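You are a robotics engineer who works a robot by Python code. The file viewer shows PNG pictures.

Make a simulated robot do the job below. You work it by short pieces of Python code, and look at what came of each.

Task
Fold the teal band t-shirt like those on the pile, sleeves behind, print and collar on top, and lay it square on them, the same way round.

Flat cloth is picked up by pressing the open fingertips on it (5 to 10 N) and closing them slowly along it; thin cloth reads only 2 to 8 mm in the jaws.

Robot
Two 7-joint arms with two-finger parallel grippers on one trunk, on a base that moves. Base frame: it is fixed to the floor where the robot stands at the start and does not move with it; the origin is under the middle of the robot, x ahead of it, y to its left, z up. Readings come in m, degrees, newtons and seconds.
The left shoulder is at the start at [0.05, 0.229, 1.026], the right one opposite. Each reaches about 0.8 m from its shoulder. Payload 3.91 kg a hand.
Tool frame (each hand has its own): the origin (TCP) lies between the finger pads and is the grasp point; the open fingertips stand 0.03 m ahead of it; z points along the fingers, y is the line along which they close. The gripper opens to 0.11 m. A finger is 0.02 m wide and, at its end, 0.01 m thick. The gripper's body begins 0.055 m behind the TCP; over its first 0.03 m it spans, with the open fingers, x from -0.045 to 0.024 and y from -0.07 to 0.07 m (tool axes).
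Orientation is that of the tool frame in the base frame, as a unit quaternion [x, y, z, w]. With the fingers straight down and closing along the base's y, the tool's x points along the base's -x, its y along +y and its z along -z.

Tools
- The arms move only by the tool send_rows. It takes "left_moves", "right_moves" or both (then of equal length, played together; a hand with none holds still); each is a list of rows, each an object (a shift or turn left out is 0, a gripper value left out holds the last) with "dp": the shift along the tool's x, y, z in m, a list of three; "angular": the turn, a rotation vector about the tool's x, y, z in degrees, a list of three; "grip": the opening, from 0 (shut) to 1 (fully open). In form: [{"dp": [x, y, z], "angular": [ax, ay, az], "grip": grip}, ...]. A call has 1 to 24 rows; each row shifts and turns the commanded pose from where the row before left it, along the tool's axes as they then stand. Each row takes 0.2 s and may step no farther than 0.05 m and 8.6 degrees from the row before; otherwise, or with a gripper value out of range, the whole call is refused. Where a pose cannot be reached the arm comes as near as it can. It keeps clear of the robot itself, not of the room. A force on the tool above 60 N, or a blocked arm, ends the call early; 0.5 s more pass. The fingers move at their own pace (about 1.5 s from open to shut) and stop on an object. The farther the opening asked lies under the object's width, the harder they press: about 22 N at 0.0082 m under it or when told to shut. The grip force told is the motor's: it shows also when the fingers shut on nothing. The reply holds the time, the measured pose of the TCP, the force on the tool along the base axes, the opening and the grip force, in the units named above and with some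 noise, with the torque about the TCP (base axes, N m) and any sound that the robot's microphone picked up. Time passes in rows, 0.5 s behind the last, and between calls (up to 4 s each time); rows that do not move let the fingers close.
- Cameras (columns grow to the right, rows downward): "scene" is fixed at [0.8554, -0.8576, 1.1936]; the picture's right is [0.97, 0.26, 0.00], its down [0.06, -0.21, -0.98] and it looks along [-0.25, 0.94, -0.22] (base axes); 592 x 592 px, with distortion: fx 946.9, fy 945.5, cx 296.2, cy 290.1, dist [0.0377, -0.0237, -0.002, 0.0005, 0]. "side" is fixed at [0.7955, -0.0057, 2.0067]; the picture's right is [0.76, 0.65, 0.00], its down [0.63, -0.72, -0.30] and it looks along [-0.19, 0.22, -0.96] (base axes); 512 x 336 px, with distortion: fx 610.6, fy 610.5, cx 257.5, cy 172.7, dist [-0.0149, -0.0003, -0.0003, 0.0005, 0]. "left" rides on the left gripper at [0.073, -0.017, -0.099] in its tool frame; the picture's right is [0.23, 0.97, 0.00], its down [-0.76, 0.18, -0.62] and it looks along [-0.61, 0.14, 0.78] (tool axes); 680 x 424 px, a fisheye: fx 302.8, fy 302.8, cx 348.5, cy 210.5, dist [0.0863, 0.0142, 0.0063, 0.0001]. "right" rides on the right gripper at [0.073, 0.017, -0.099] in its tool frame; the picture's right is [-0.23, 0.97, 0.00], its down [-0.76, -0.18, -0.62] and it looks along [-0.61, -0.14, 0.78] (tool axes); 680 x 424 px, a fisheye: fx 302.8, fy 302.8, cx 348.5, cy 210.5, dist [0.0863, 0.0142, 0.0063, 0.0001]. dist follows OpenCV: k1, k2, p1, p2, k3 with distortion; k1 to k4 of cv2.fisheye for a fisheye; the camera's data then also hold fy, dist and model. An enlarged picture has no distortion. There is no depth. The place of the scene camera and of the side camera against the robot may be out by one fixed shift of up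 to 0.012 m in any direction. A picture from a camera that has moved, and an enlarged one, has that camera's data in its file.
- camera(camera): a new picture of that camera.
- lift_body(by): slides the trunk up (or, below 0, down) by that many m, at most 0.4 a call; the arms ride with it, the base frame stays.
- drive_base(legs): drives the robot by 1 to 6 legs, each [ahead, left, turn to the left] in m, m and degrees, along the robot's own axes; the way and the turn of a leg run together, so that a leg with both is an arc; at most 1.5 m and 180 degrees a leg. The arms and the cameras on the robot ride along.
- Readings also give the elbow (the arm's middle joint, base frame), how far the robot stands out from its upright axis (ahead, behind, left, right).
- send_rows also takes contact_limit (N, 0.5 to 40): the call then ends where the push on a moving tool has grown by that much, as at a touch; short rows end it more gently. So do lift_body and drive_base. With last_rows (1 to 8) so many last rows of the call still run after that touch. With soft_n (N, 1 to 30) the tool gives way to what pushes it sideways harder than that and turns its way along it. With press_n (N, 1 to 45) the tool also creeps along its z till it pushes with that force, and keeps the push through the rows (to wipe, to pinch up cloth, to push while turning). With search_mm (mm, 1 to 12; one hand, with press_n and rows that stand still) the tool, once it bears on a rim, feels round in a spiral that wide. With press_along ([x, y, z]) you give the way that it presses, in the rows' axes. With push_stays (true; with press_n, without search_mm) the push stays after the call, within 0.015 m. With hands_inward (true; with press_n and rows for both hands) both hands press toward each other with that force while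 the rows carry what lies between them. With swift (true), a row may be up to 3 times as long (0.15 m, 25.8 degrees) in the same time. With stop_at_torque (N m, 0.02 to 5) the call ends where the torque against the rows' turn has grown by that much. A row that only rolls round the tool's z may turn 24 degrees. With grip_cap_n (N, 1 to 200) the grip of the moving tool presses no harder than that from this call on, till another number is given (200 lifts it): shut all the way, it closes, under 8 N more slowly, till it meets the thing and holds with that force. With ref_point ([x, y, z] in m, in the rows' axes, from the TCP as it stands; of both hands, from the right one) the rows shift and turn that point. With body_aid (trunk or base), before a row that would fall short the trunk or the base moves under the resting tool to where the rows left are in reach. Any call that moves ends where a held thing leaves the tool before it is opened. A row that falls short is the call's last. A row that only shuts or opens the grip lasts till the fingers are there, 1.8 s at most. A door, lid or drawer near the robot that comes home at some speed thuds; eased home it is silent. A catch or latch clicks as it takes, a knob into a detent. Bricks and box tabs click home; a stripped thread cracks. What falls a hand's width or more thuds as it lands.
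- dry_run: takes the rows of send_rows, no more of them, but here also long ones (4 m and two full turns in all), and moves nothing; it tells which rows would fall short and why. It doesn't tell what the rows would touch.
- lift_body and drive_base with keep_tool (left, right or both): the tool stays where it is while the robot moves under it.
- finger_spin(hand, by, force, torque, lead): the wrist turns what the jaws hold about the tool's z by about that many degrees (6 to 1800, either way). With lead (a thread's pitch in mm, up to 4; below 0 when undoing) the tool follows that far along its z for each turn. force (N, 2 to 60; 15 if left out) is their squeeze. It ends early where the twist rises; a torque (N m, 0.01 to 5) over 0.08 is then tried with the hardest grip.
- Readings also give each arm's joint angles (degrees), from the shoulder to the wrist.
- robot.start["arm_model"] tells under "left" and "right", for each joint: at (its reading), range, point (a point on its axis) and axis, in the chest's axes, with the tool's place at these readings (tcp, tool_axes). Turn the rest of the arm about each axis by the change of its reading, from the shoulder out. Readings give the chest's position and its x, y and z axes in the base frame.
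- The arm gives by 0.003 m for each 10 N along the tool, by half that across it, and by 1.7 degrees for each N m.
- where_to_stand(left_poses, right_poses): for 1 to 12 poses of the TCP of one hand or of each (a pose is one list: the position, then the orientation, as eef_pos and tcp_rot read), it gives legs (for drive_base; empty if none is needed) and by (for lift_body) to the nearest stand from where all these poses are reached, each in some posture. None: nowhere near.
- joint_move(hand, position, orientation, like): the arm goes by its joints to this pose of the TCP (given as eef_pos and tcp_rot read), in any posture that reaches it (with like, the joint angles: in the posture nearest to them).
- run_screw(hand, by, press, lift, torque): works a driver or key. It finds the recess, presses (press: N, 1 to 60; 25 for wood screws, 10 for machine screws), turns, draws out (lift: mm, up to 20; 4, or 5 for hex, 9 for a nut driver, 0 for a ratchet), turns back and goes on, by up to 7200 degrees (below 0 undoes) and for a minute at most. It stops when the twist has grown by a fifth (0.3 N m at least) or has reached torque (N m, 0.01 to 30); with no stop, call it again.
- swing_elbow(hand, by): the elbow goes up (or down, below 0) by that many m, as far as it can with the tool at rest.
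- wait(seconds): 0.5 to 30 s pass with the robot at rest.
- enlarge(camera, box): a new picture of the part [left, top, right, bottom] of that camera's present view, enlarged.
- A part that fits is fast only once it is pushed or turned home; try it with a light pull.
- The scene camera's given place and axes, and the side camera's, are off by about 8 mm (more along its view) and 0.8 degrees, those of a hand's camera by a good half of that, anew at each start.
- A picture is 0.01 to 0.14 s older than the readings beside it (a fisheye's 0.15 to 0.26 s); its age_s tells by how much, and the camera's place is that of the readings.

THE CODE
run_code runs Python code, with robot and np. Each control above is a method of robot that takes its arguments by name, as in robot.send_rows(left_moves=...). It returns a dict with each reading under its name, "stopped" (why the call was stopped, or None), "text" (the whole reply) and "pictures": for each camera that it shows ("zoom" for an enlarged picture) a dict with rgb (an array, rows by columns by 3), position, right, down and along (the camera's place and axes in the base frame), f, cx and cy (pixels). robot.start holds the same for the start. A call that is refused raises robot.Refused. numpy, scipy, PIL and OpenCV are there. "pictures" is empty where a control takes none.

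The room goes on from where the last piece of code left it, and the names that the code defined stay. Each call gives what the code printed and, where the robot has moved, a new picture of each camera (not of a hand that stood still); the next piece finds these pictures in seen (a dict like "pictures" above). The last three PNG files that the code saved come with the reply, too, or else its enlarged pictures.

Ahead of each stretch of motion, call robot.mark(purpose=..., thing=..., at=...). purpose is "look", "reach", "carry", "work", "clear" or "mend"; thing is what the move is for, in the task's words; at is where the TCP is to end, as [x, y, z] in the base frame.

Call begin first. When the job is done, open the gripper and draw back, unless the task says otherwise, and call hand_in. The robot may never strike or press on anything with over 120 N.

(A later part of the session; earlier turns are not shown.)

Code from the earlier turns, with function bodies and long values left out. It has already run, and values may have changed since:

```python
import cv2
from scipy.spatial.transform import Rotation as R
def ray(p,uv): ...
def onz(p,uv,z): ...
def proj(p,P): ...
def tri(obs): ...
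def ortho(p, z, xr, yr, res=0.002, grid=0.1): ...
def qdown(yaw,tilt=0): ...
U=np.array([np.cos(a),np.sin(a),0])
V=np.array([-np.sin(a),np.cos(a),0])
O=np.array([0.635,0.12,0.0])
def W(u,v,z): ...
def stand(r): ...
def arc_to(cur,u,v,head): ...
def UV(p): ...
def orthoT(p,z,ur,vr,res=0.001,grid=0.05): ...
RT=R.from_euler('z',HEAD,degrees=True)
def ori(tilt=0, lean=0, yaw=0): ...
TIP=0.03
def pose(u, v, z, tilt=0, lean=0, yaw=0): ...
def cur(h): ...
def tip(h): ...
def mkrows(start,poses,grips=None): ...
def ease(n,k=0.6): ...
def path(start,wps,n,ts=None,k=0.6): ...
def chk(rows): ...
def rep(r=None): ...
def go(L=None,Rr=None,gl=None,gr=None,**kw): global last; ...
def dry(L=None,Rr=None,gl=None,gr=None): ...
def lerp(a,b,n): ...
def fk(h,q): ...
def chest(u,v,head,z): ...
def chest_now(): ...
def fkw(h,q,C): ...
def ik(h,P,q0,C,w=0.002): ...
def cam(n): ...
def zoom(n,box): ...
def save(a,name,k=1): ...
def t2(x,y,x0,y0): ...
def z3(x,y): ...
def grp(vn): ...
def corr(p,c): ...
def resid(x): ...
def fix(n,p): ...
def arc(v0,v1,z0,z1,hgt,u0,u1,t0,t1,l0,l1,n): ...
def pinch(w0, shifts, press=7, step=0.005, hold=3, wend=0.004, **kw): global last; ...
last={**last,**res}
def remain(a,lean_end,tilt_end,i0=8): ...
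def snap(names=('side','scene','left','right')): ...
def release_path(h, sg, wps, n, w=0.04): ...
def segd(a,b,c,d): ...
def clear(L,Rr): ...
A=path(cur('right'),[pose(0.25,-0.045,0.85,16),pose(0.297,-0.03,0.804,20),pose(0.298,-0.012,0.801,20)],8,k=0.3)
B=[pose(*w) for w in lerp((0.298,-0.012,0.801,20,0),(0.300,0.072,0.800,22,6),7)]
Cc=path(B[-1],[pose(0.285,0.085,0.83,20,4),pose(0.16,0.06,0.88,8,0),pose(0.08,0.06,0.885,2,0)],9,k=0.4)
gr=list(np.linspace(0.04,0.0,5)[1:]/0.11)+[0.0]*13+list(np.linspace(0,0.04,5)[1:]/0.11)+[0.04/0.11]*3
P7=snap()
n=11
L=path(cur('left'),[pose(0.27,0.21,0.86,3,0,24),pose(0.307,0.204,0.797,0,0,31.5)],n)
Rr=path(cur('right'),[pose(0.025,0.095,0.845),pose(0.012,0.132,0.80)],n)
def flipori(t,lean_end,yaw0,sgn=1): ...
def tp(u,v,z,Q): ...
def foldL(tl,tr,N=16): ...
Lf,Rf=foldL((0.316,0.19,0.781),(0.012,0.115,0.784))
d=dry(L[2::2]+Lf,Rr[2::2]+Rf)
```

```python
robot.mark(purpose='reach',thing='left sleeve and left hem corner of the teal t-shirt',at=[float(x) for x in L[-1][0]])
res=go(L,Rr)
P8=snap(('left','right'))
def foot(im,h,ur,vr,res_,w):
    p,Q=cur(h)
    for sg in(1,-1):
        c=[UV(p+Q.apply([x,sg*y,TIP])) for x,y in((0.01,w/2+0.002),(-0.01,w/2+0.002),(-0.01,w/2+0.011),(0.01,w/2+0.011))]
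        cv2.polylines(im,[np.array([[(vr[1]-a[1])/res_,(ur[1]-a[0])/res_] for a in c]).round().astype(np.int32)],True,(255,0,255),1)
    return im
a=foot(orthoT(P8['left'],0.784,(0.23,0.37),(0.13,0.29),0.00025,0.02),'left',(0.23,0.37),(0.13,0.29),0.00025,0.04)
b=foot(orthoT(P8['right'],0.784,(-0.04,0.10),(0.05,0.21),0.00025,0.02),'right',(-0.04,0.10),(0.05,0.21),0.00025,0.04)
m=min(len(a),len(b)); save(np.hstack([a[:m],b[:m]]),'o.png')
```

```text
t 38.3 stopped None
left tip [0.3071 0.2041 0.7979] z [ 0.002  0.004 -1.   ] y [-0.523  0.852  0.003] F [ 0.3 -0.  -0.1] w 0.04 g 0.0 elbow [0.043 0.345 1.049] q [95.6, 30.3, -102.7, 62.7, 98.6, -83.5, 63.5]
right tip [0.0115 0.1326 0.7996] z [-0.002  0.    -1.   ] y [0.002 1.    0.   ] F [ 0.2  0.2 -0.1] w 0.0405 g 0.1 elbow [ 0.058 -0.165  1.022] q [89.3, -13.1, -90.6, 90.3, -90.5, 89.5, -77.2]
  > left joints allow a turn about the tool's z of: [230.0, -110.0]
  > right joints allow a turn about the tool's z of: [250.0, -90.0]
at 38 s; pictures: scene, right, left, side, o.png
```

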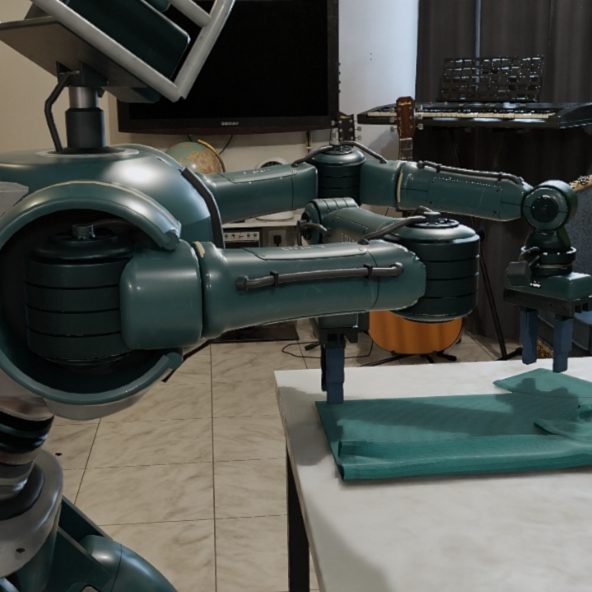

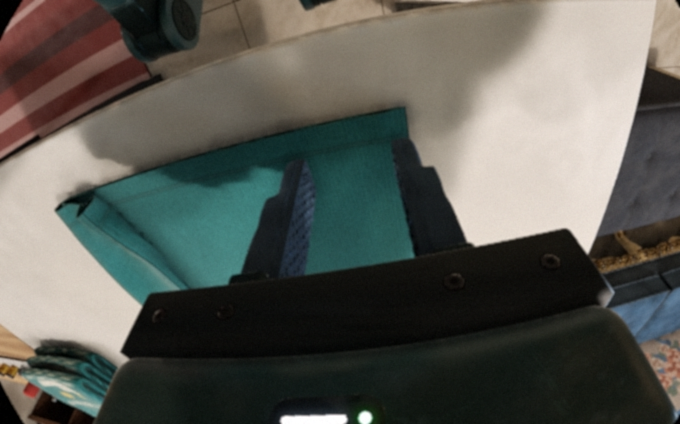

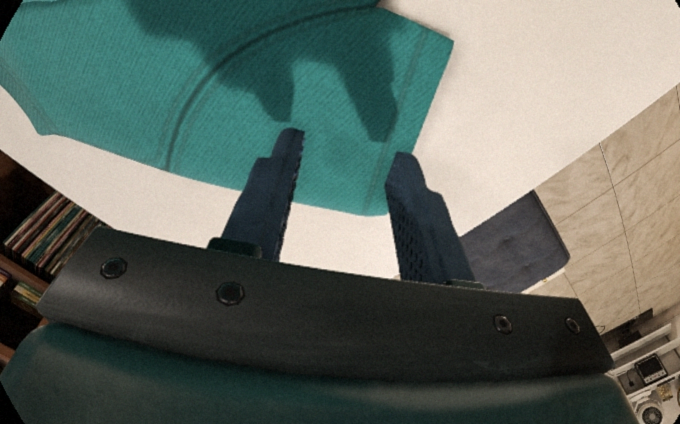

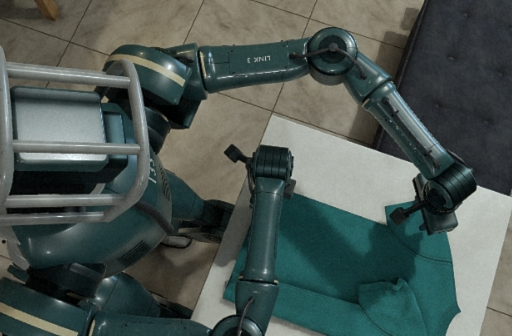

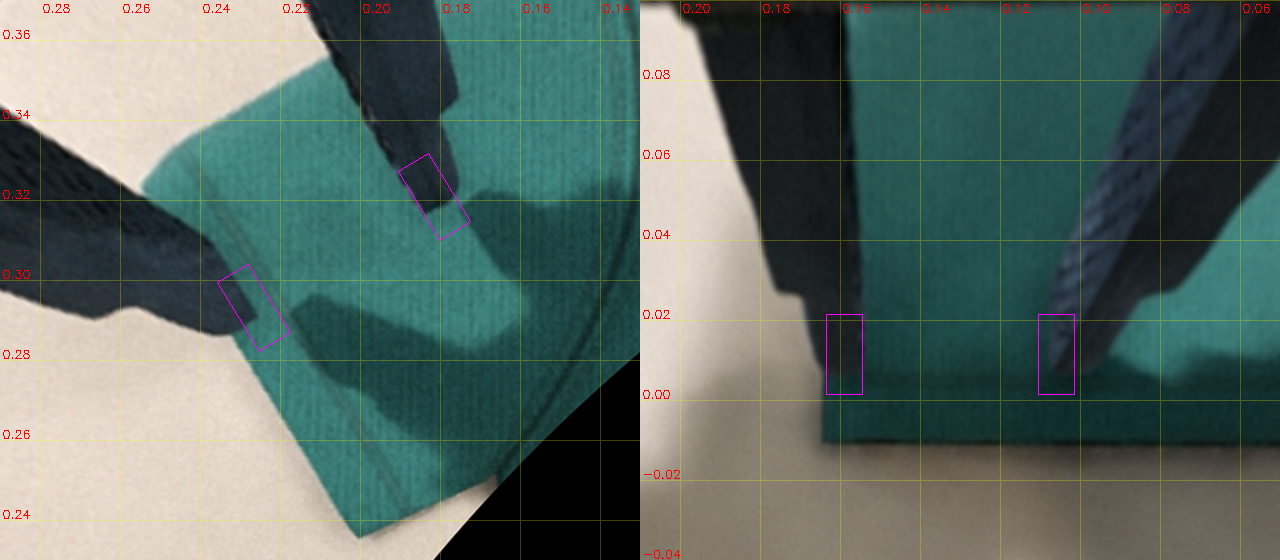

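```python
L=[pose(0.305,0.2075,0.793,0,0,31.5),pose(0.304,0.209,0.789,0,0,31.5)]+[pose(0.304,0.209,0.789,0,0,31.5)]*4
Rr=[pose(0.0115,0.1345,0.795),pose(0.0115,0.1355,0.791)]+[pose(0.0115,0.1355,0.791)]*4
res=go(L,Rr,press_n=7)
def pinch(w0,shifts,press=7,step=0.005,hold=1,wend=0.004,wlast=0.009,**kw):
    global last
    ws=list(np.arange(w0-step,wlast,-step))+[0.0]; a={}
    for h,sg in shifts.items():
        rows=[];wp=w0
        for w in ws:
            we=max(w,wend); rows.append({'dp':[0,float(sg*(wp-we)/2),0],'grip':float(w/0.11)}); wp=we
        a[h+'_moves']=rows+[{'dp':[0,0,0],'grip':0.0}]*hold
    res=robot.send_rows(**a,press_n=press,**kw); last={**last,**res}; rep(res); return res
if last['left_wrist_force'][2]>4 and last['right_wrist_force'][2]>4:
    robot.mark(purpose='work',thing='pinch the left sleeve and hem corner of the teal t-shirt',at=[float(x) for x in pose(0.313,0.194,0.781,0,0,31.5)[0]])
    res=pinch(0.04,{'left':-1,'right':-1})
```

```text
t 39.8 stopped None
left tip [0.3042 0.2093 0.7767] z [ 0.005  0.009 -1.   ] y [-0.523  0.852  0.005] F [-0.1  0.   7.2] w 0.0403 g 0.1 elbow [0.041 0.349 1.038] q [93.4, 31.3, -102.9, 63.6, 97.2, -81.4, 63.6]
right tip [0.0118 0.1351 0.7826] z [-0.    -0.002 -1.   ] y [ 0.002  1.    -0.002] F [ 1.  -0.5  7.4] w 0.0405 g 0.0 elbow [ 0.057 -0.161  1.014] q [87.8, -13.6, -92.6, 89.3, -92.0, 88.0, -77.5]
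  > left joints allow a turn about the tool's z of: [230.0, -110.0]
  > right joints allow a turn about the tool's z of: [250.0, -90.0]
t 41.8 stopped None
left tip [0.3137 0.1945 0.7768] z [-0.     0.002 -1.   ] y [-0.523  0.852  0.002] F [-0.7  1.   7.9] w 0.0039 g 21.6 elbow [0.05  0.332 1.035] q [92.7, 27.7, -102.1, 59.1, 97.6, -82.1, 62.7]
right tip [0.012  0.1187 0.7827] z [-0.001  0.004 -1.   ] y [0.002 1.    0.004] F [0.9 1.5 6.5] w 0.0046 g 6.1 elbow [ 0.062 -0.179  1.014] q [87.9, -10.3, -92.6, 93.5, -92.2, 87.6, -76.7]
  > left joints allow a turn about the tool's z of: [230.0, -110.0]
  > right joints allow a turn about the tool's z of: [250.0, -90.0]
at 42 s; pictures: scene, right, left, side
```

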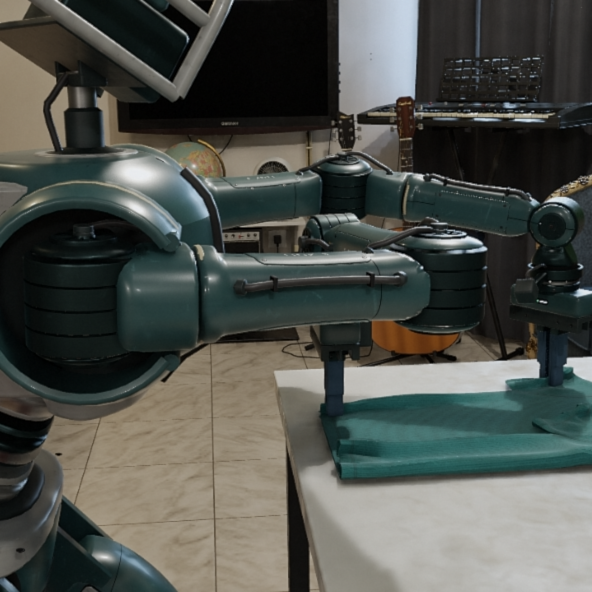

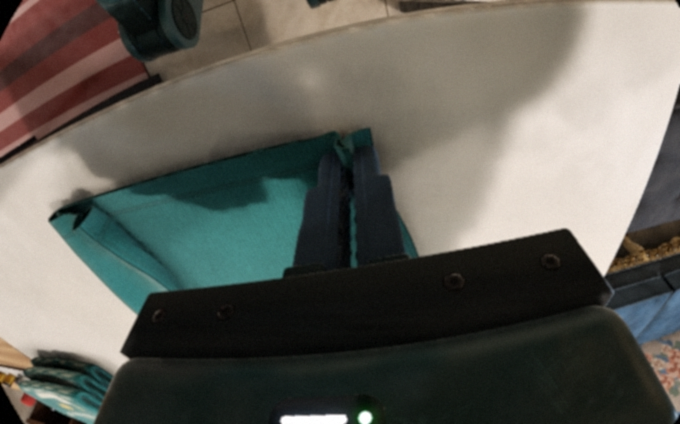

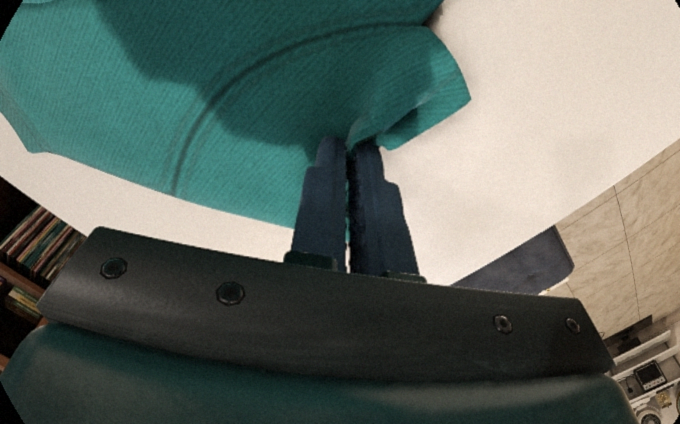

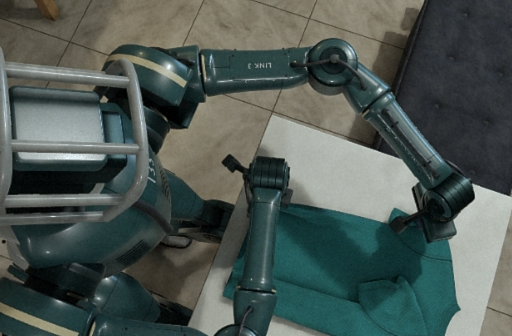

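```python
P9=snap(('side','right','scene'))
save(np.hstack([orthoT(P9[n],0.787,(-0.06,0.48),(-0.14,0.25),0.0008,0.02) for n in ('side','right','scene')]),'o.png')
def edge_profile(p,z,us,vr=(-0.15,0.2)):
    out=[]
    vs=np.arange(vr[0],vr[1],0.0005)
    for u in us:
        uv=proj(p,O+u*U+vs[:,None]*V+np.array([0,0,z])).astype(np.float32)
        c=cv2.remap(np.ascontiguousarray(p['rgb']),uv[:,0][None],uv[:,1][None],cv2.INTER_LINEAR)[0].astype(float)
        t=((c[:,1]-c[:,0])/(c[:,1]+c[:,0]+1)>0.17)
        i=np.where(t)[0]
        out.append((round(float(u),2),round(float(vs[i[0]]),4),round(float(vs[i[-1]]),4)) if len(i) else (u,None,None))
    return out
for Pn in (P7,P9): print(edge_profile(Pn['side'],0.787,[-0.005,0.1,0.13,0.16,0.19])); print(edge_profile(Pn['scene'],0.784,[0.0,0.05,0.1,0.15,0.2,0.24]))
```

```text
[(-0.01, -0.089, 0.1615), (0.1, -0.127, 0.1665), (0.13, -0.0875, 0.1605), (0.16, -0.0875, 0.16), (0.19, -0.087, 0.16)]
[(0.0, -0.0835, 0.159), (0.05, -0.0835, 0.1565), (0.1, -0.0845, 0.1565), (0.15, -0.085, 0.156), (0.2, -0.0845, 0.155), (0.24, -0.0825, 0.153)]
[(-0.01, -0.0855, 0.1995), (0.1, -0.0855, 0.1465), (0.13, -0.085, 0.151), (0.16, -0.085, 0.1555), (0.19, -0.0845, 0.159)]
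[(0.0, -0.0805, 0.1525), (0.05, -0.081, 0.159), (0.1, -0.082, 0.1695), (0.15, -0.083, 0.1695), (0.2, -0.0825, 0.1635), (0.24, -0.08, 0.1635)]
at 42 s; pictures: o.png
```

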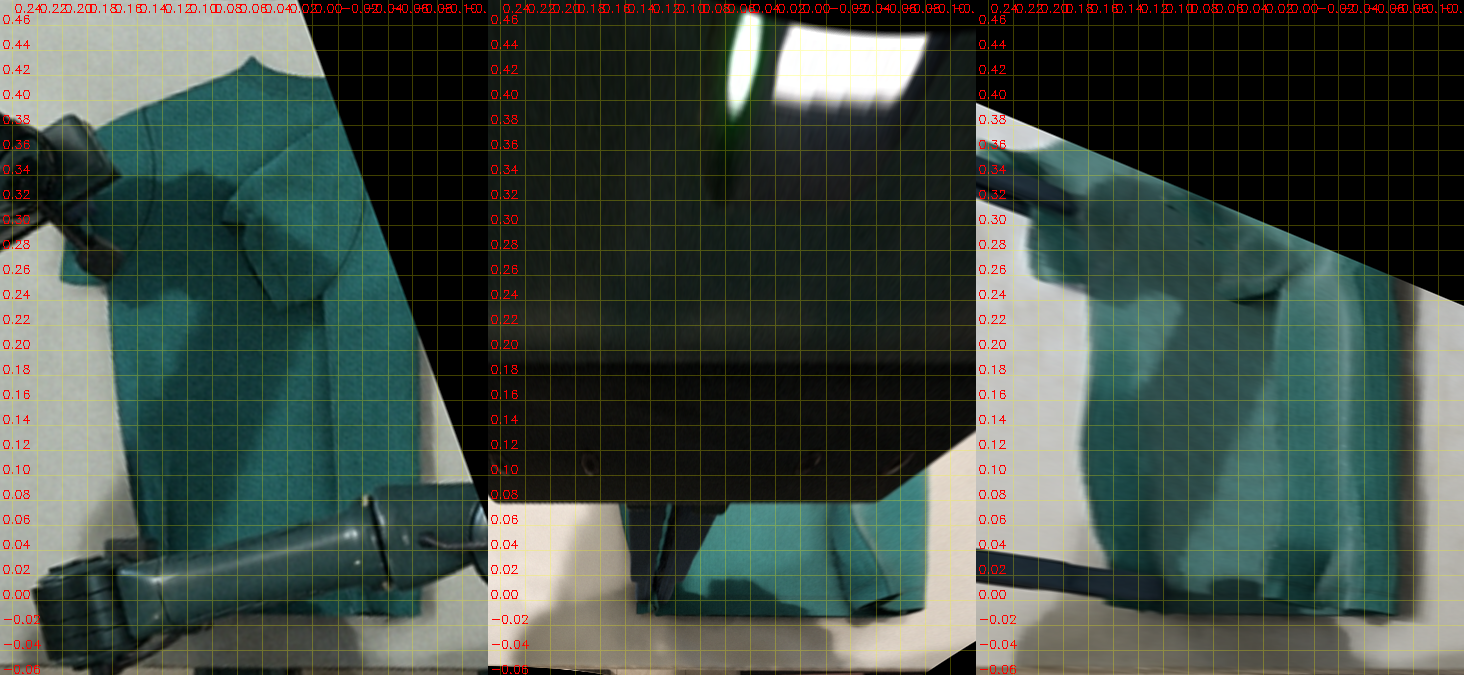

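```python
tl=tip('left');tr=tip('right');N=16
a=arc(tl[1],0.002,tl[2]+0.002,tl[2]+0.023,0.08,tl[0],tl[0],0,0,0,0,N); tt=ease(N,0.3)
Lf=[tp(w[0],w[1],w[2],flipori(t,40,31.5)) for w,t in zip(a,tt)]
Rf=[pose(*w) for w in arc(tr[1],0.067,tr[2]+0.002,tr[2]+0.016,0.032,tr[0],tr[0],0,0,0,-44,N)]
print(chk(mkrows(cur('left'),Lf)),chk(mkrows(cur('right'),Rf)),min(clear(Lf,Rf)))
d=dry(Lf,Rf)
if 'every row' in d['text']:
    robot.mark(purpose='work',thing='fold the left side and sleeve of the teal t-shirt in',at=[float(x) for x in Lf[-1][0]])
    res=go(Lf,Rf)
    P10=snap()
    save(np.hstack([orthoT(P10[n],0.79,(-0.06,0.48),(-0.14,0.16),0.0008,0.02) for n in ('side','right','left','scene')]),'o.png')
```

```text
(np.float64(0.0243), np.float64(6.81)) (np.float64(0.0084), np.float64(3.43)) 0.164
every row is in reach
t 45.5 stopped None
left tip [0.3128 0.0018 0.7961] z [ 0.337  0.547 -0.766] y [0.398 0.655 0.643] F [0.4 0.2 0.2] w 0.0037 g 21.5 elbow [0.061 0.111 1.039] q [94.4, -14.2, -116.4, 45.2, 77.1, -92.5, 28.8]
right tip [0.0126 0.0655 0.7957] z [-0.004  0.689 -0.725] y [-0.008  0.725  0.689] F [ 0.4 -0.1  0.2] w 0.0044 g 6.1 elbow [ 0.023 -0.386  0.929] q [69.7, 28.9, -85.4, 126.6, -112.0, 52.8, -83.8]
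  > left joints allow a turn about the tool's z of: [200.0, -140.0]
  > right joints allow a turn about the tool's z of: [290.0, -170.0]
at 45 s; pictures: scene, right, left, side, o.png
```

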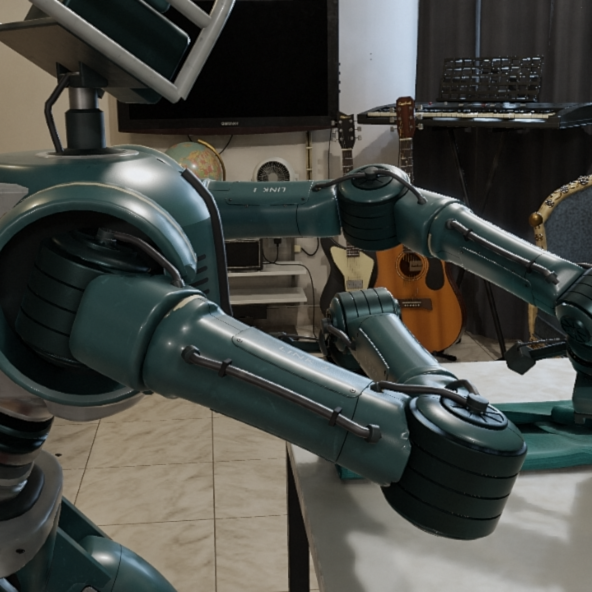

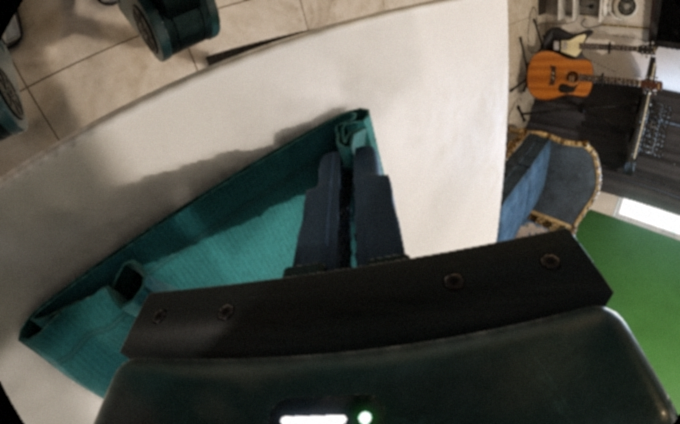

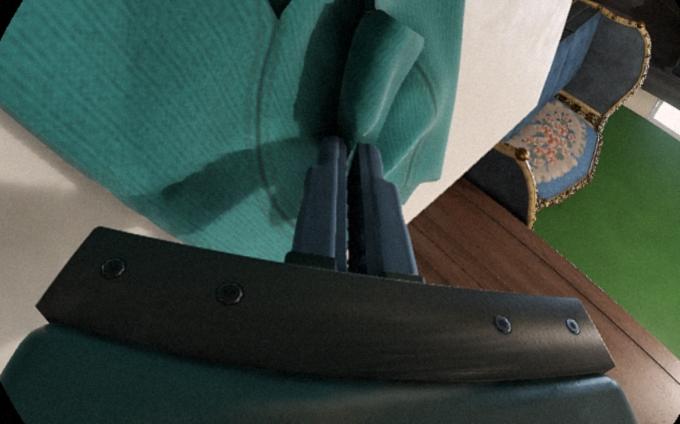

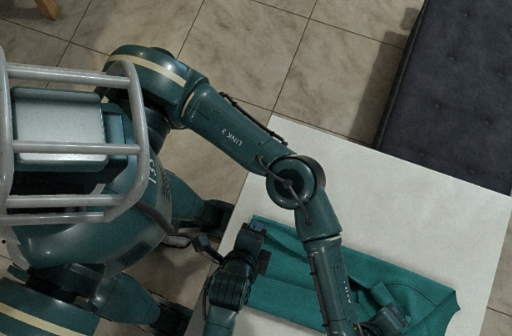

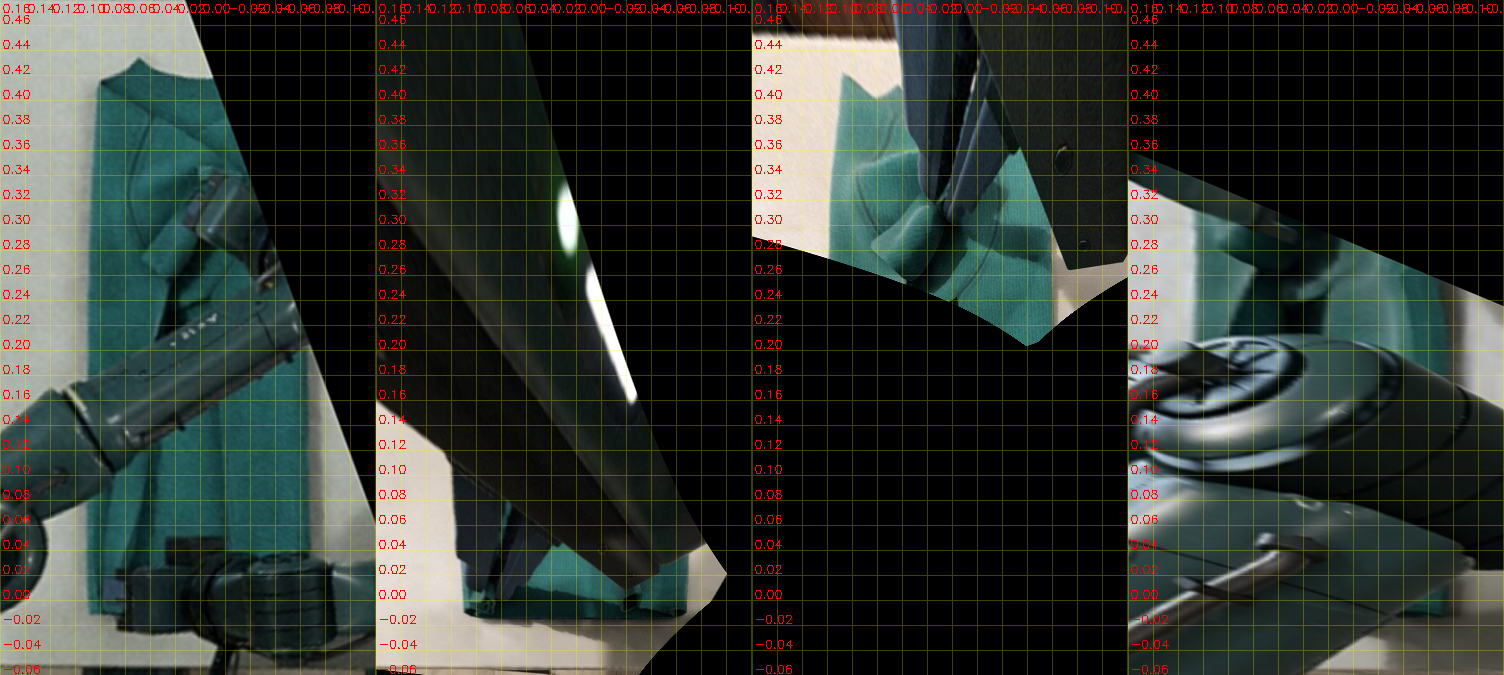

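```python
def cuffori(lean,yaw=-31.5): return RT*R.from_euler('z',yaw,degrees=True)*R.from_euler('x',lean,degrees=True)*R.from_quat([0,1,0,0])
print(np.degrees((cuffori(40).inv()*cur('left')[1]).magnitude()))
p,Q=cur('left'); L=[];gl=[]
for dy,dz,gw in((0.005,0,0.014),(0.010,0.001,0.026)):
    L.append((p+Q.apply([0,dy,-dz]),Q)); gl.append(gw/0.11)
t0=UV(L[-1][0]+Q.apply([0,0,TIP])); print(t0)
L+=path(L[-1],[tp(0.303,-0.012,0.803,cuffori(26)),tp(0.288,-0.036,0.803,cuffori(14)),tp(0.277,-0.054,0.809,cuffori(8))],8,k=0.2); gl+=[0.026/0.11]*8
L+=path(L[-1],[tp(0.26,-0.04,0.85,cuffori(4,-27)),pose(0.17,0.12,0.90,0,8,-5),pose(0.08,0.17,0.90,0,15,20)],14,k=0.4); gl+=list(np.linspace(0.026,0.04,5)[1:]/0.11)+[0.04/0.11]*10
p,Q=cur('right'); Rr=[];gr=[]
for dy,dz,gw in((0.005,0,0.015),(0.011,0.002,0.028),(0.016,0.008,0.04)):
    Rr.append((p+Q.apply([0,dy,-dz]),Q)); gr.append(gw/0.11)
Rr+=path(Rr[-1],[pose(0.013,0.035,0.822,0,-43),pose(0.013,0.005,0.835,0,-40)],7,k=0.5); gr+=[0.04/0.11]*7
Rr+=[Rr[-1]]*4; gr+=[0.04/0.11]*4
Rr+=path(Rr[-1],[pose(0.015,0.0,0.84,0,-12)],10); gr+=list(np.linspace(0.04,0.10,11)[1:]/0.11)
print(len(L),len(Rr),chk(mkrows(cur('left'),L)),chk(mkrows(cur('right'),Rr)),clear(L,Rr))
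d=dry(L,Rr,gl,gr)
```

```text
0.14822032772572188
[0.3164 0.0078 0.8033]
24 24 (np.float64(0.0356), np.float64(6.23)) (np.float64(0.0123), np.float64(3.61)) [0.164, 0.163, 0.167, 0.177, 0.188, 0.198, 0.205, 0.21, 0.213, 0.216, 0.228, 0.241, 0.24, 0.23, 0.221, 0.215, 0.212, 0.21, 0.205, 0.199, 0.195, 0.192, 0.191, 0.19]
every row is in reach
at 45 s; pictures: scene, side
```

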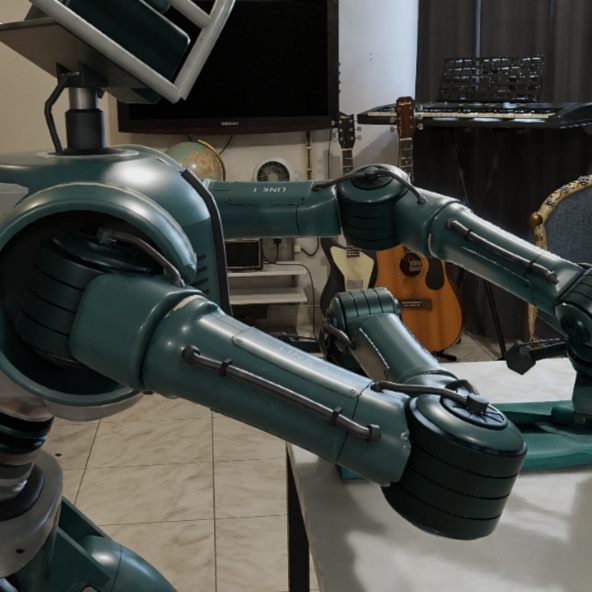

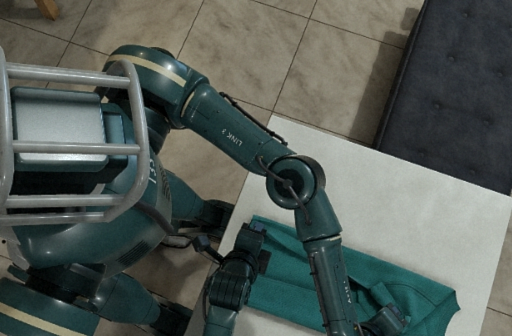

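```python
L=L[:10]+path(L[9],[tp(0.26,-0.04,0.85,cuffori(4,-37)),pose(0.17,0.12,0.90,0,8,-65),pose(0.08,0.17,0.90,0,15,-85)],14,k=0.4)
print(chk(mkrows(cur('left'),L)),min(clear(L,Rr)))
d=dry(L,Rr,gl,gr)
if 'every row' in d['text']:
    robot.mark(purpose='clear',thing='left side fold of the teal t-shirt, stroking the cuff flat',at=[float(x) for x in L[-1][0]])
    res=go(L,Rr,gl,gr)
    P11=snap()
    save(zoom('side',[215,195,475,336])['rgb'],'z1.png',2.5)
    save(zoom('scene',[310,380,592,500])['rgb'],'z2.png',2)
```

```text
(np.float64(0.0345), np.float64(5.17)) 0.163
every row is in reach
t 50.7 stopped None
left tip [0.0801 0.1697 0.9002] z [-0.    -0.259 -0.966] y [ 0.997  0.079 -0.022] F [ 0.1 -0.6 -0.1] w 0.0398 g 0.0 elbow [-0.079  0.474  1.052] q [98.1, 63.7, -81.8, 122.8, 108.8, -87.7, -23.6]
right tip [ 0.0144 -0.0001  0.8404] z [-0.002  0.211 -0.978] y [0.006 0.978 0.211] F [0. 0. 0.] w 0.0996 g 0.0 elbow [ 0.057 -0.342  1.031] q [90.4, 20.3, -84.6, 122.6, -89.1, 82.6, -77.8]
  > left joints allow a turn about the tool's z of: [150.0, -200.0]
  > right joints allow a turn about the tool's z of: [250.0, -90.0]
at 51 s; pictures: scene, right, left, side, z1.png, z2.png
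```

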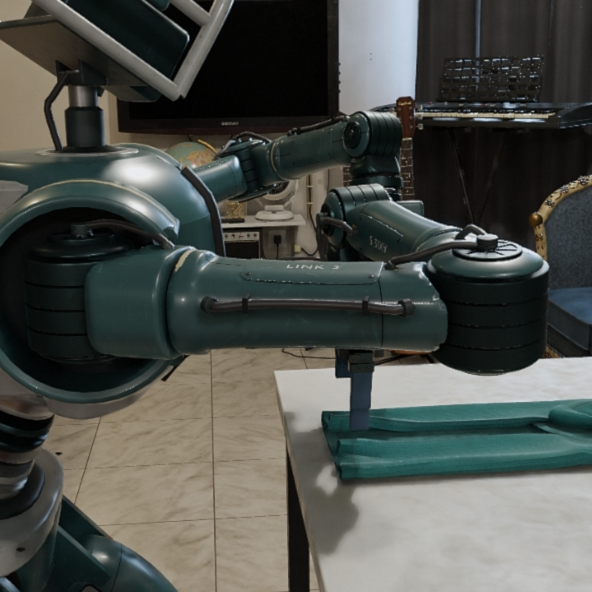

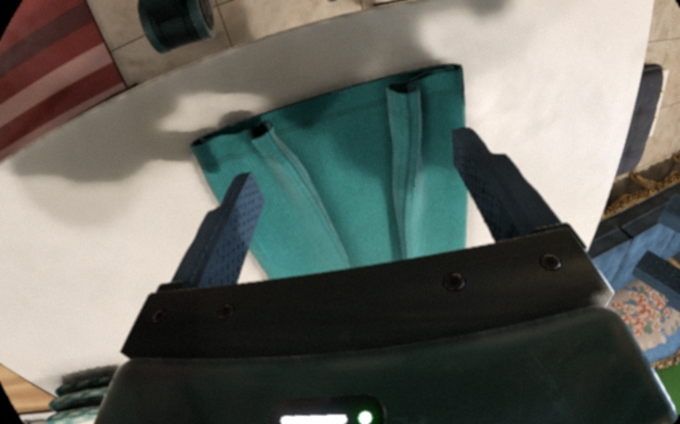

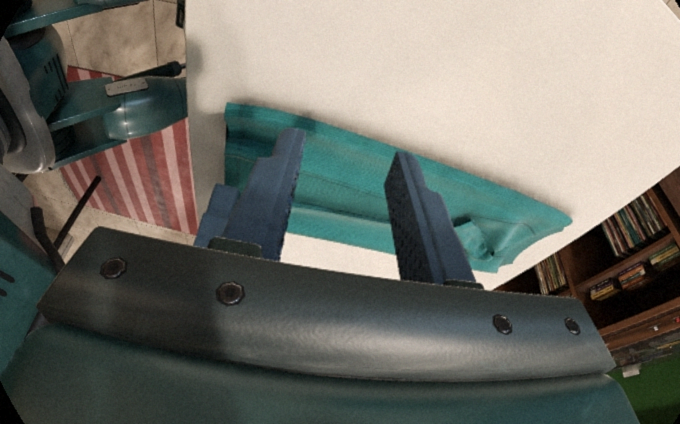

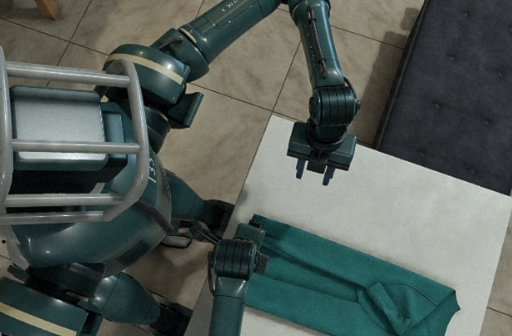

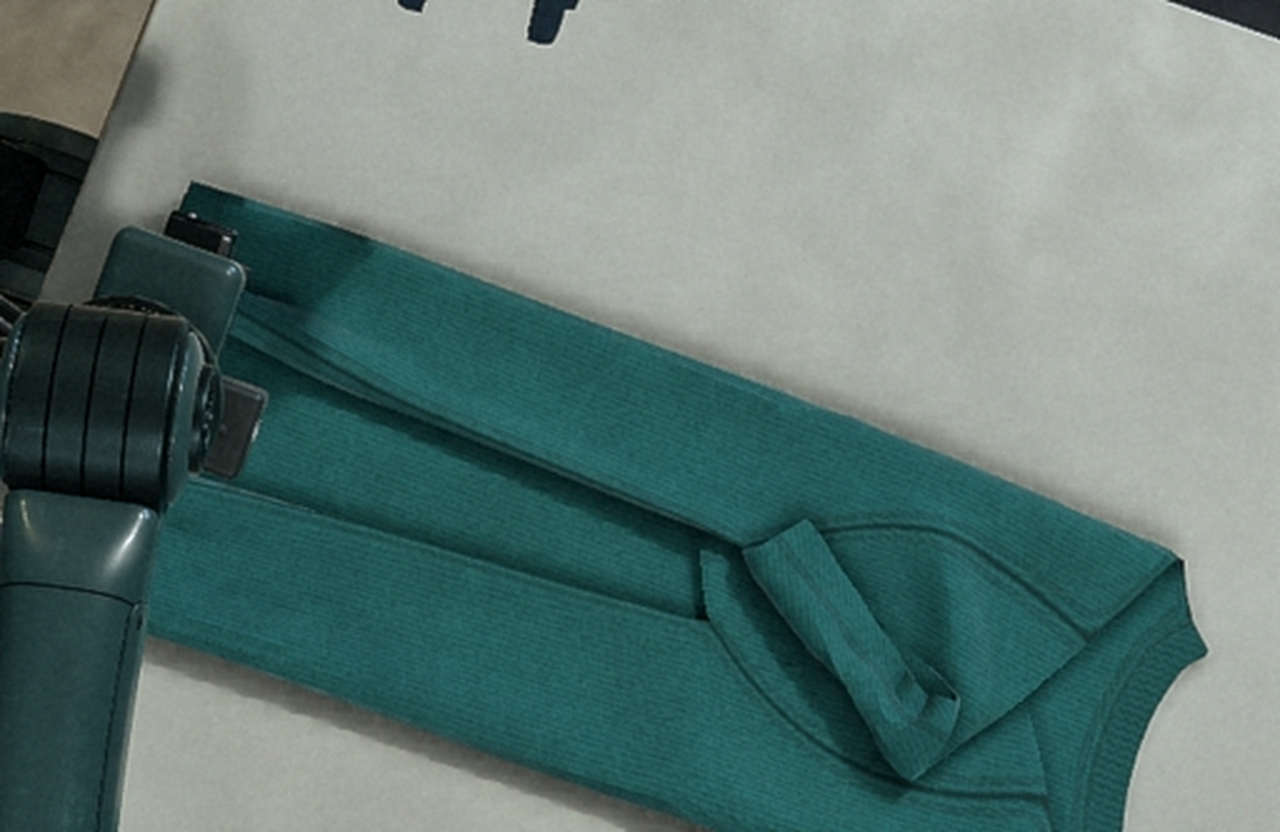

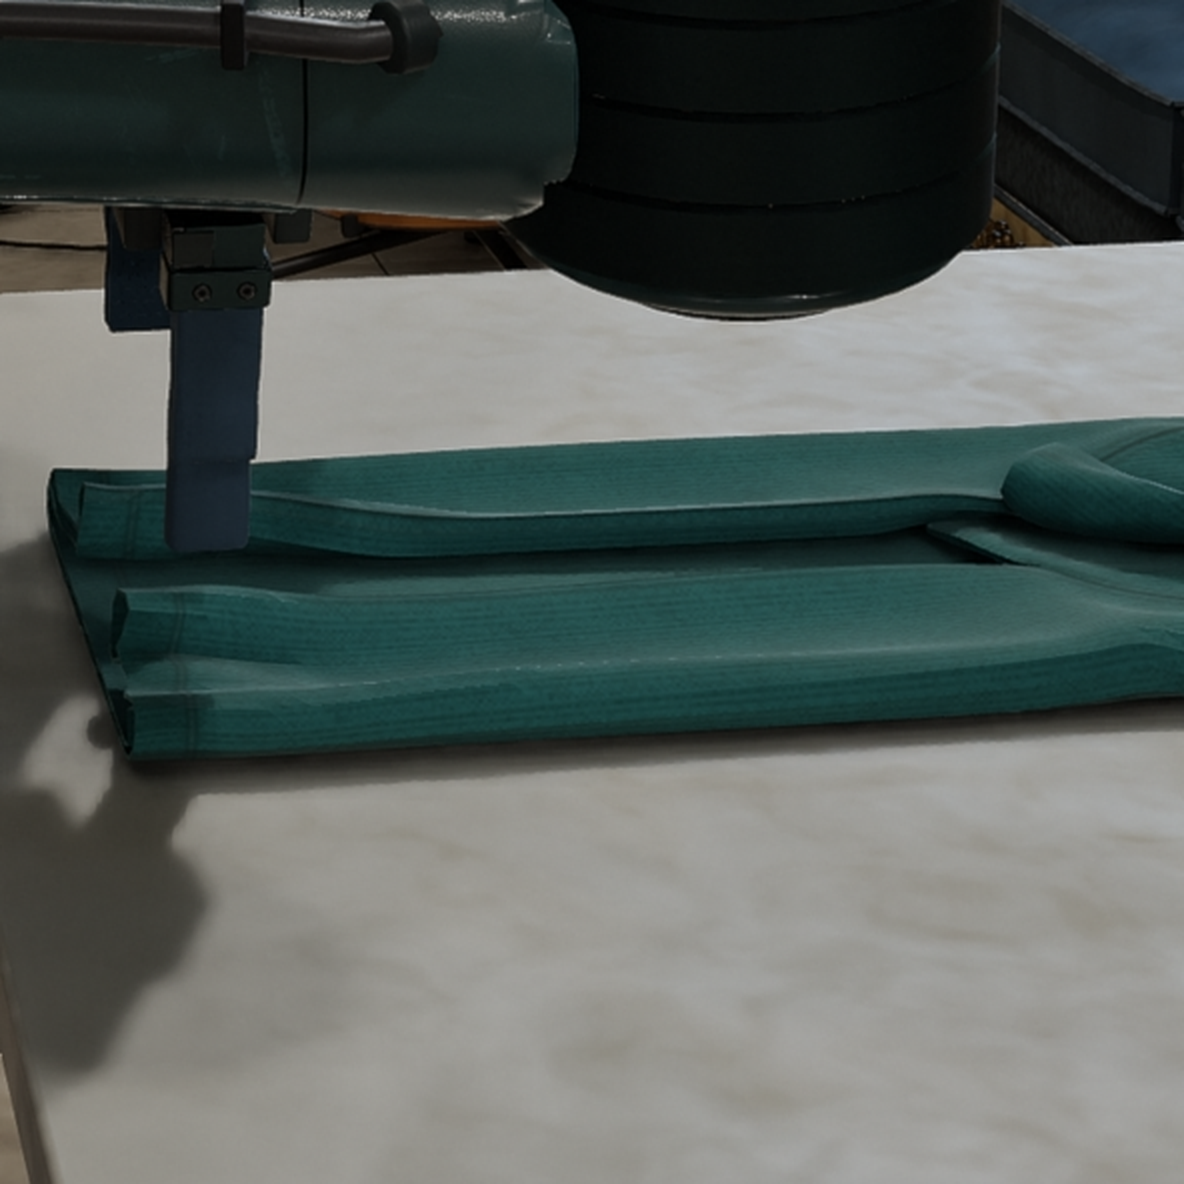

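```python
rep()
zs=fix('side',zoom('side',[345,262,465,336]))
a=orthoT(zs,0.797,(0.2,0.45),(-0.11,0.11),0.0004,0.02)
b=orthoT(P11['right'],0.795,(-0.04,0.21),(-0.11,0.11),0.0004,0.02)
m=min(len(a),len(b)); save(np.hstack([a[:m],b[:m]]),'o.png',1.3)
save(np.hstack([zoom('left',[440,185,580,290])['rgb'],zoom('right',[180,30,480,230])['rgb']]),'z1.png')
```

```text
t 50.7 stopped None
left tip [0.0801 0.1697 0.9002] z [-0.    -0.259 -0.966] y [ 0.997  0.079 -0.022] F [ 0.1 -0.6 -0.1] w 0.0398 g 0.0 elbow [-0.079  0.474  1.052] q [98.1, 63.7, -81.8, 122.8, 108.8, -87.7, -23.6]
right tip [ 0.0144 -0.0001  0.8404] z [-0.002  0.211 -0.978] y [0.006 0.978 0.211] F [0. 0. 0.] w 0.0996 g 0.0 elbow [ 0.057 -0.342  1.031] q [90.4, 20.3, -84.6, 122.6, -89.1, 82.6, -77.8]
  > left joints allow a turn about the tool's z of: [150.0, -200.0]
  > right joints allow a turn about the tool's z of: [250.0, -90.0]
at 51 s; pictures: o.png, z1.png
```

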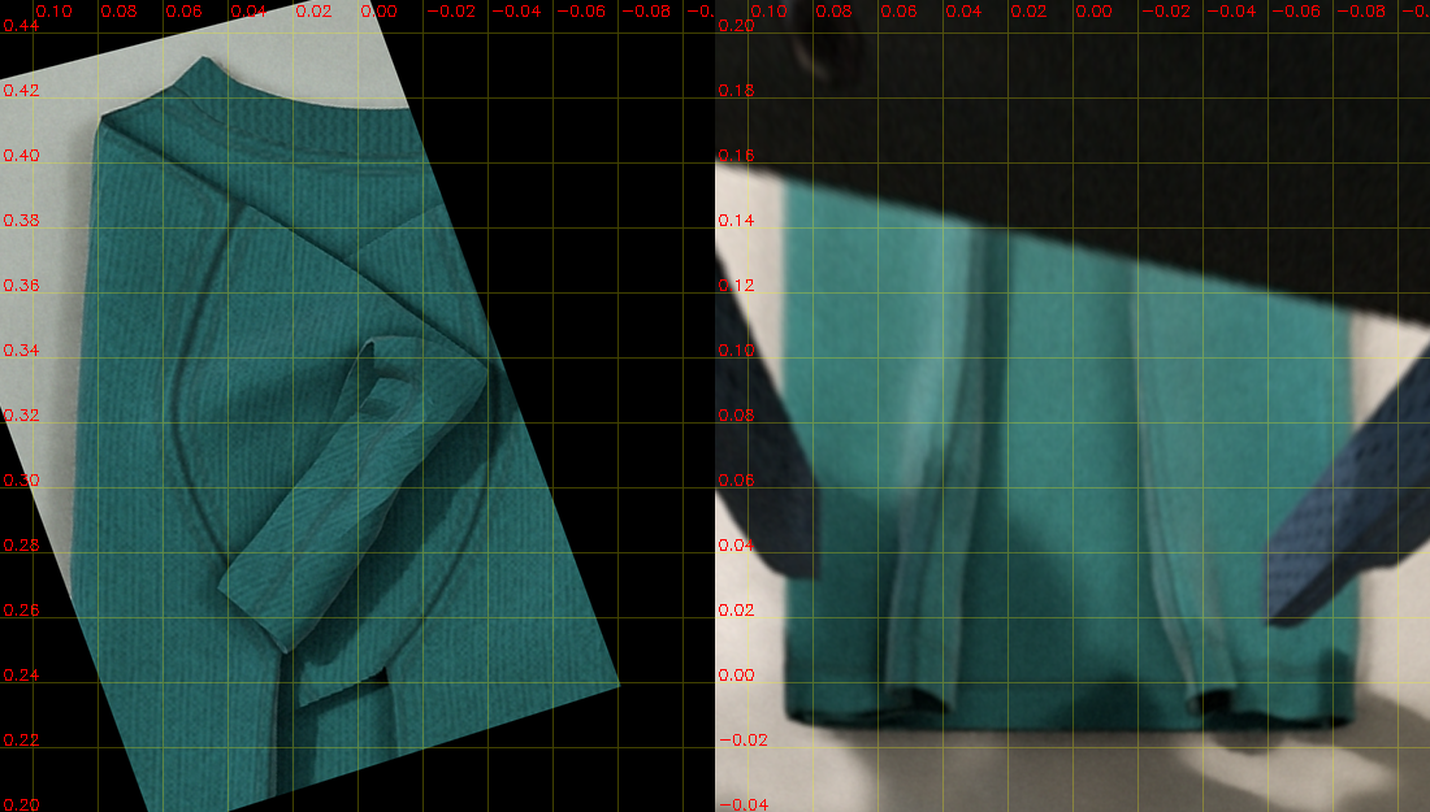

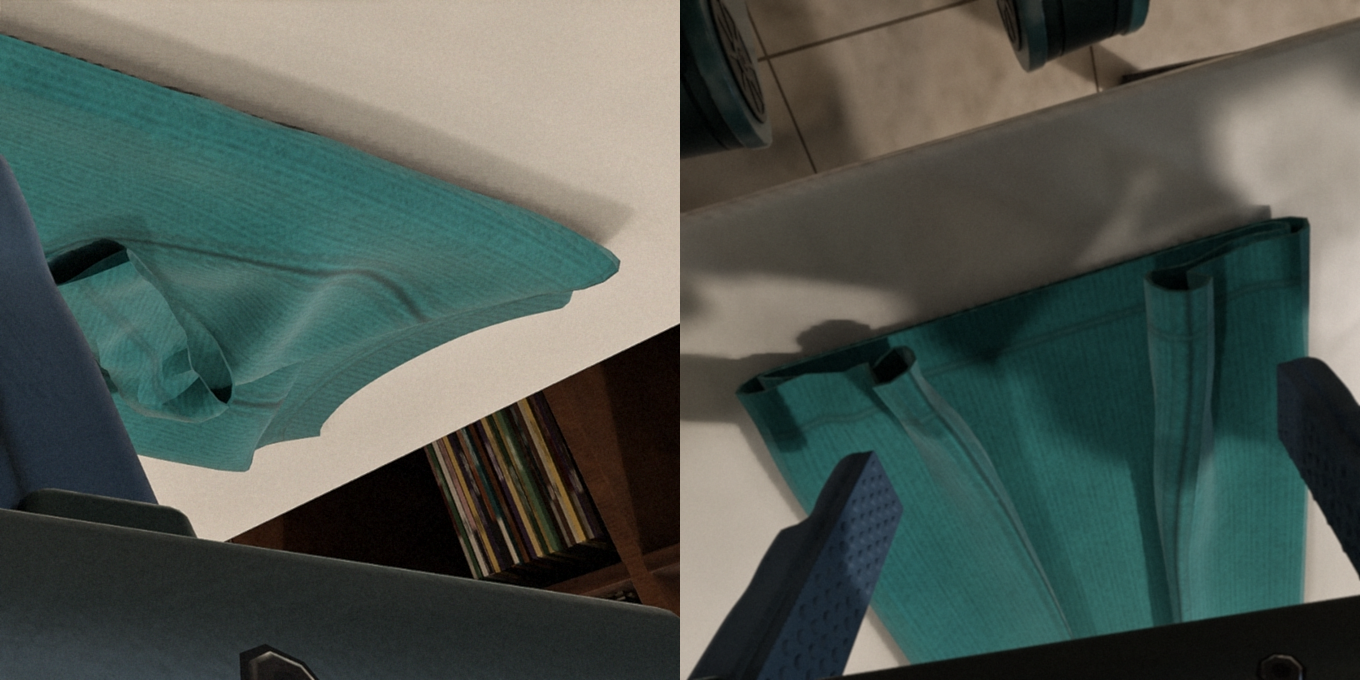

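```python
Y=-121.5
L=path(cur('left'),[pose(0.24,0.10,0.87,0,6,-110),pose(0.316,0.04,0.815,0,0,Y),pose(0.317,0.034,0.792,0,0,Y)],13,k=0.5)
L+=[pose(*w) for w in lerp((0.317,0.034,0.792,0,0,Y),(0.277,-0.032,0.792,0,0,Y),8)]
L+=path(L[-1],[pose(0.27,-0.04,0.81,0,0,Y),pose(0.25,-0.02,0.85,0,2,-117)],3,k=0.2)
gl=[0.04/0.11]*24
Rr=path(cur('right'),[pose(0.028,0.004,0.815,0,-2),pose(0.03,0.004,0.7925,0,0)],9); gr=[1.0]*9
Rr+=[Rr[-1]]*1; gr+=[1.0]
Rr+=[pose(0.03,0.004,0.7925+0.0002*i) for i in range(10)]; gr+=list(np.linspace(0.11,0.02,11)[1:]/0.11)
Rr+=[Rr[-1]]; gr+=[gr[-1]]
Rr+=path(Rr[-1],[pose(0.03,0.0,0.82,0,-1,-6),pose(0.03,-0.02,0.85,0,-4,-18)],3,k=0.2); gr+=[gr[-1]]*3
print(len(L),len(Rr),chk(mkrows(cur('left'),L)),chk(mkrows(cur('right'),Rr)),clear(L,Rr))
d=dry(L,Rr,gl,gr)
if 'every row' in d['text'] and chk(mkrows(cur('right'),Rr))[1]<8.6 and chk(mkrows(cur('left'),L))[0]<0.05:
    robot.mark(purpose='mend',thing='stroke the left cuff and the flap edges of the teal t-shirt flat',at=[float(x) for x in L[20][0]])
    res=go(L,Rr,gl,gr)
    P12=snap()
    save(zoom('side',[215,195,475,336])['rgb'],'z1.png',2.5)
    save(zoom('scene',[310,380,592,500])['rgb'],'z2.png',2)
```

```text
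24 24 (np.float64(0.0326), np.float64(4.33)) (np.float64(0.0219), np.float64(7.02)) [0.189, 0.189, 0.189, 0.193, 0.2, 0.211, 0.226, 0.242, 0.238, 0.225, 0.21, 0.2, 0.195, 0.191, 0.188, 0.183, 0.179, 0.174, 0.169, 0.164, 0.159, 0.159, 0.173, 0.191]
every row is in reach
t 55.9 stopped None
left tip [ 0.251  -0.0192  0.8508] z [ 0.002 -0.032 -1.   ] y [ 0.893 -0.449  0.016] F [ 0.3 -0.  -0.5] w 0.0398 g 0.0 elbow [0.073 0.231 1.055] q [95.4, 8.6, -90.3, 65.5, 95.5, -91.0, -59.1]
right tip [ 0.0299 -0.0202  0.8498] z [-0.002  0.068 -0.998] y [0.307 0.95  0.064] F [ 0.2  0.  -0.2] w 0.0202 g 0.1 elbow [ 0.058 -0.334  1.052] q [94.7, 18.6, -85.9, 118.1, -84.0, 89.0, -62.9]
  > left joints allow a turn about the tool's z of: [110.0, -230.0]
  > right joints allow a turn about the tool's z of: [310.0, -110.0]
at 56 s; pictures: scene, right, left, side, z1.png, z2.png
```

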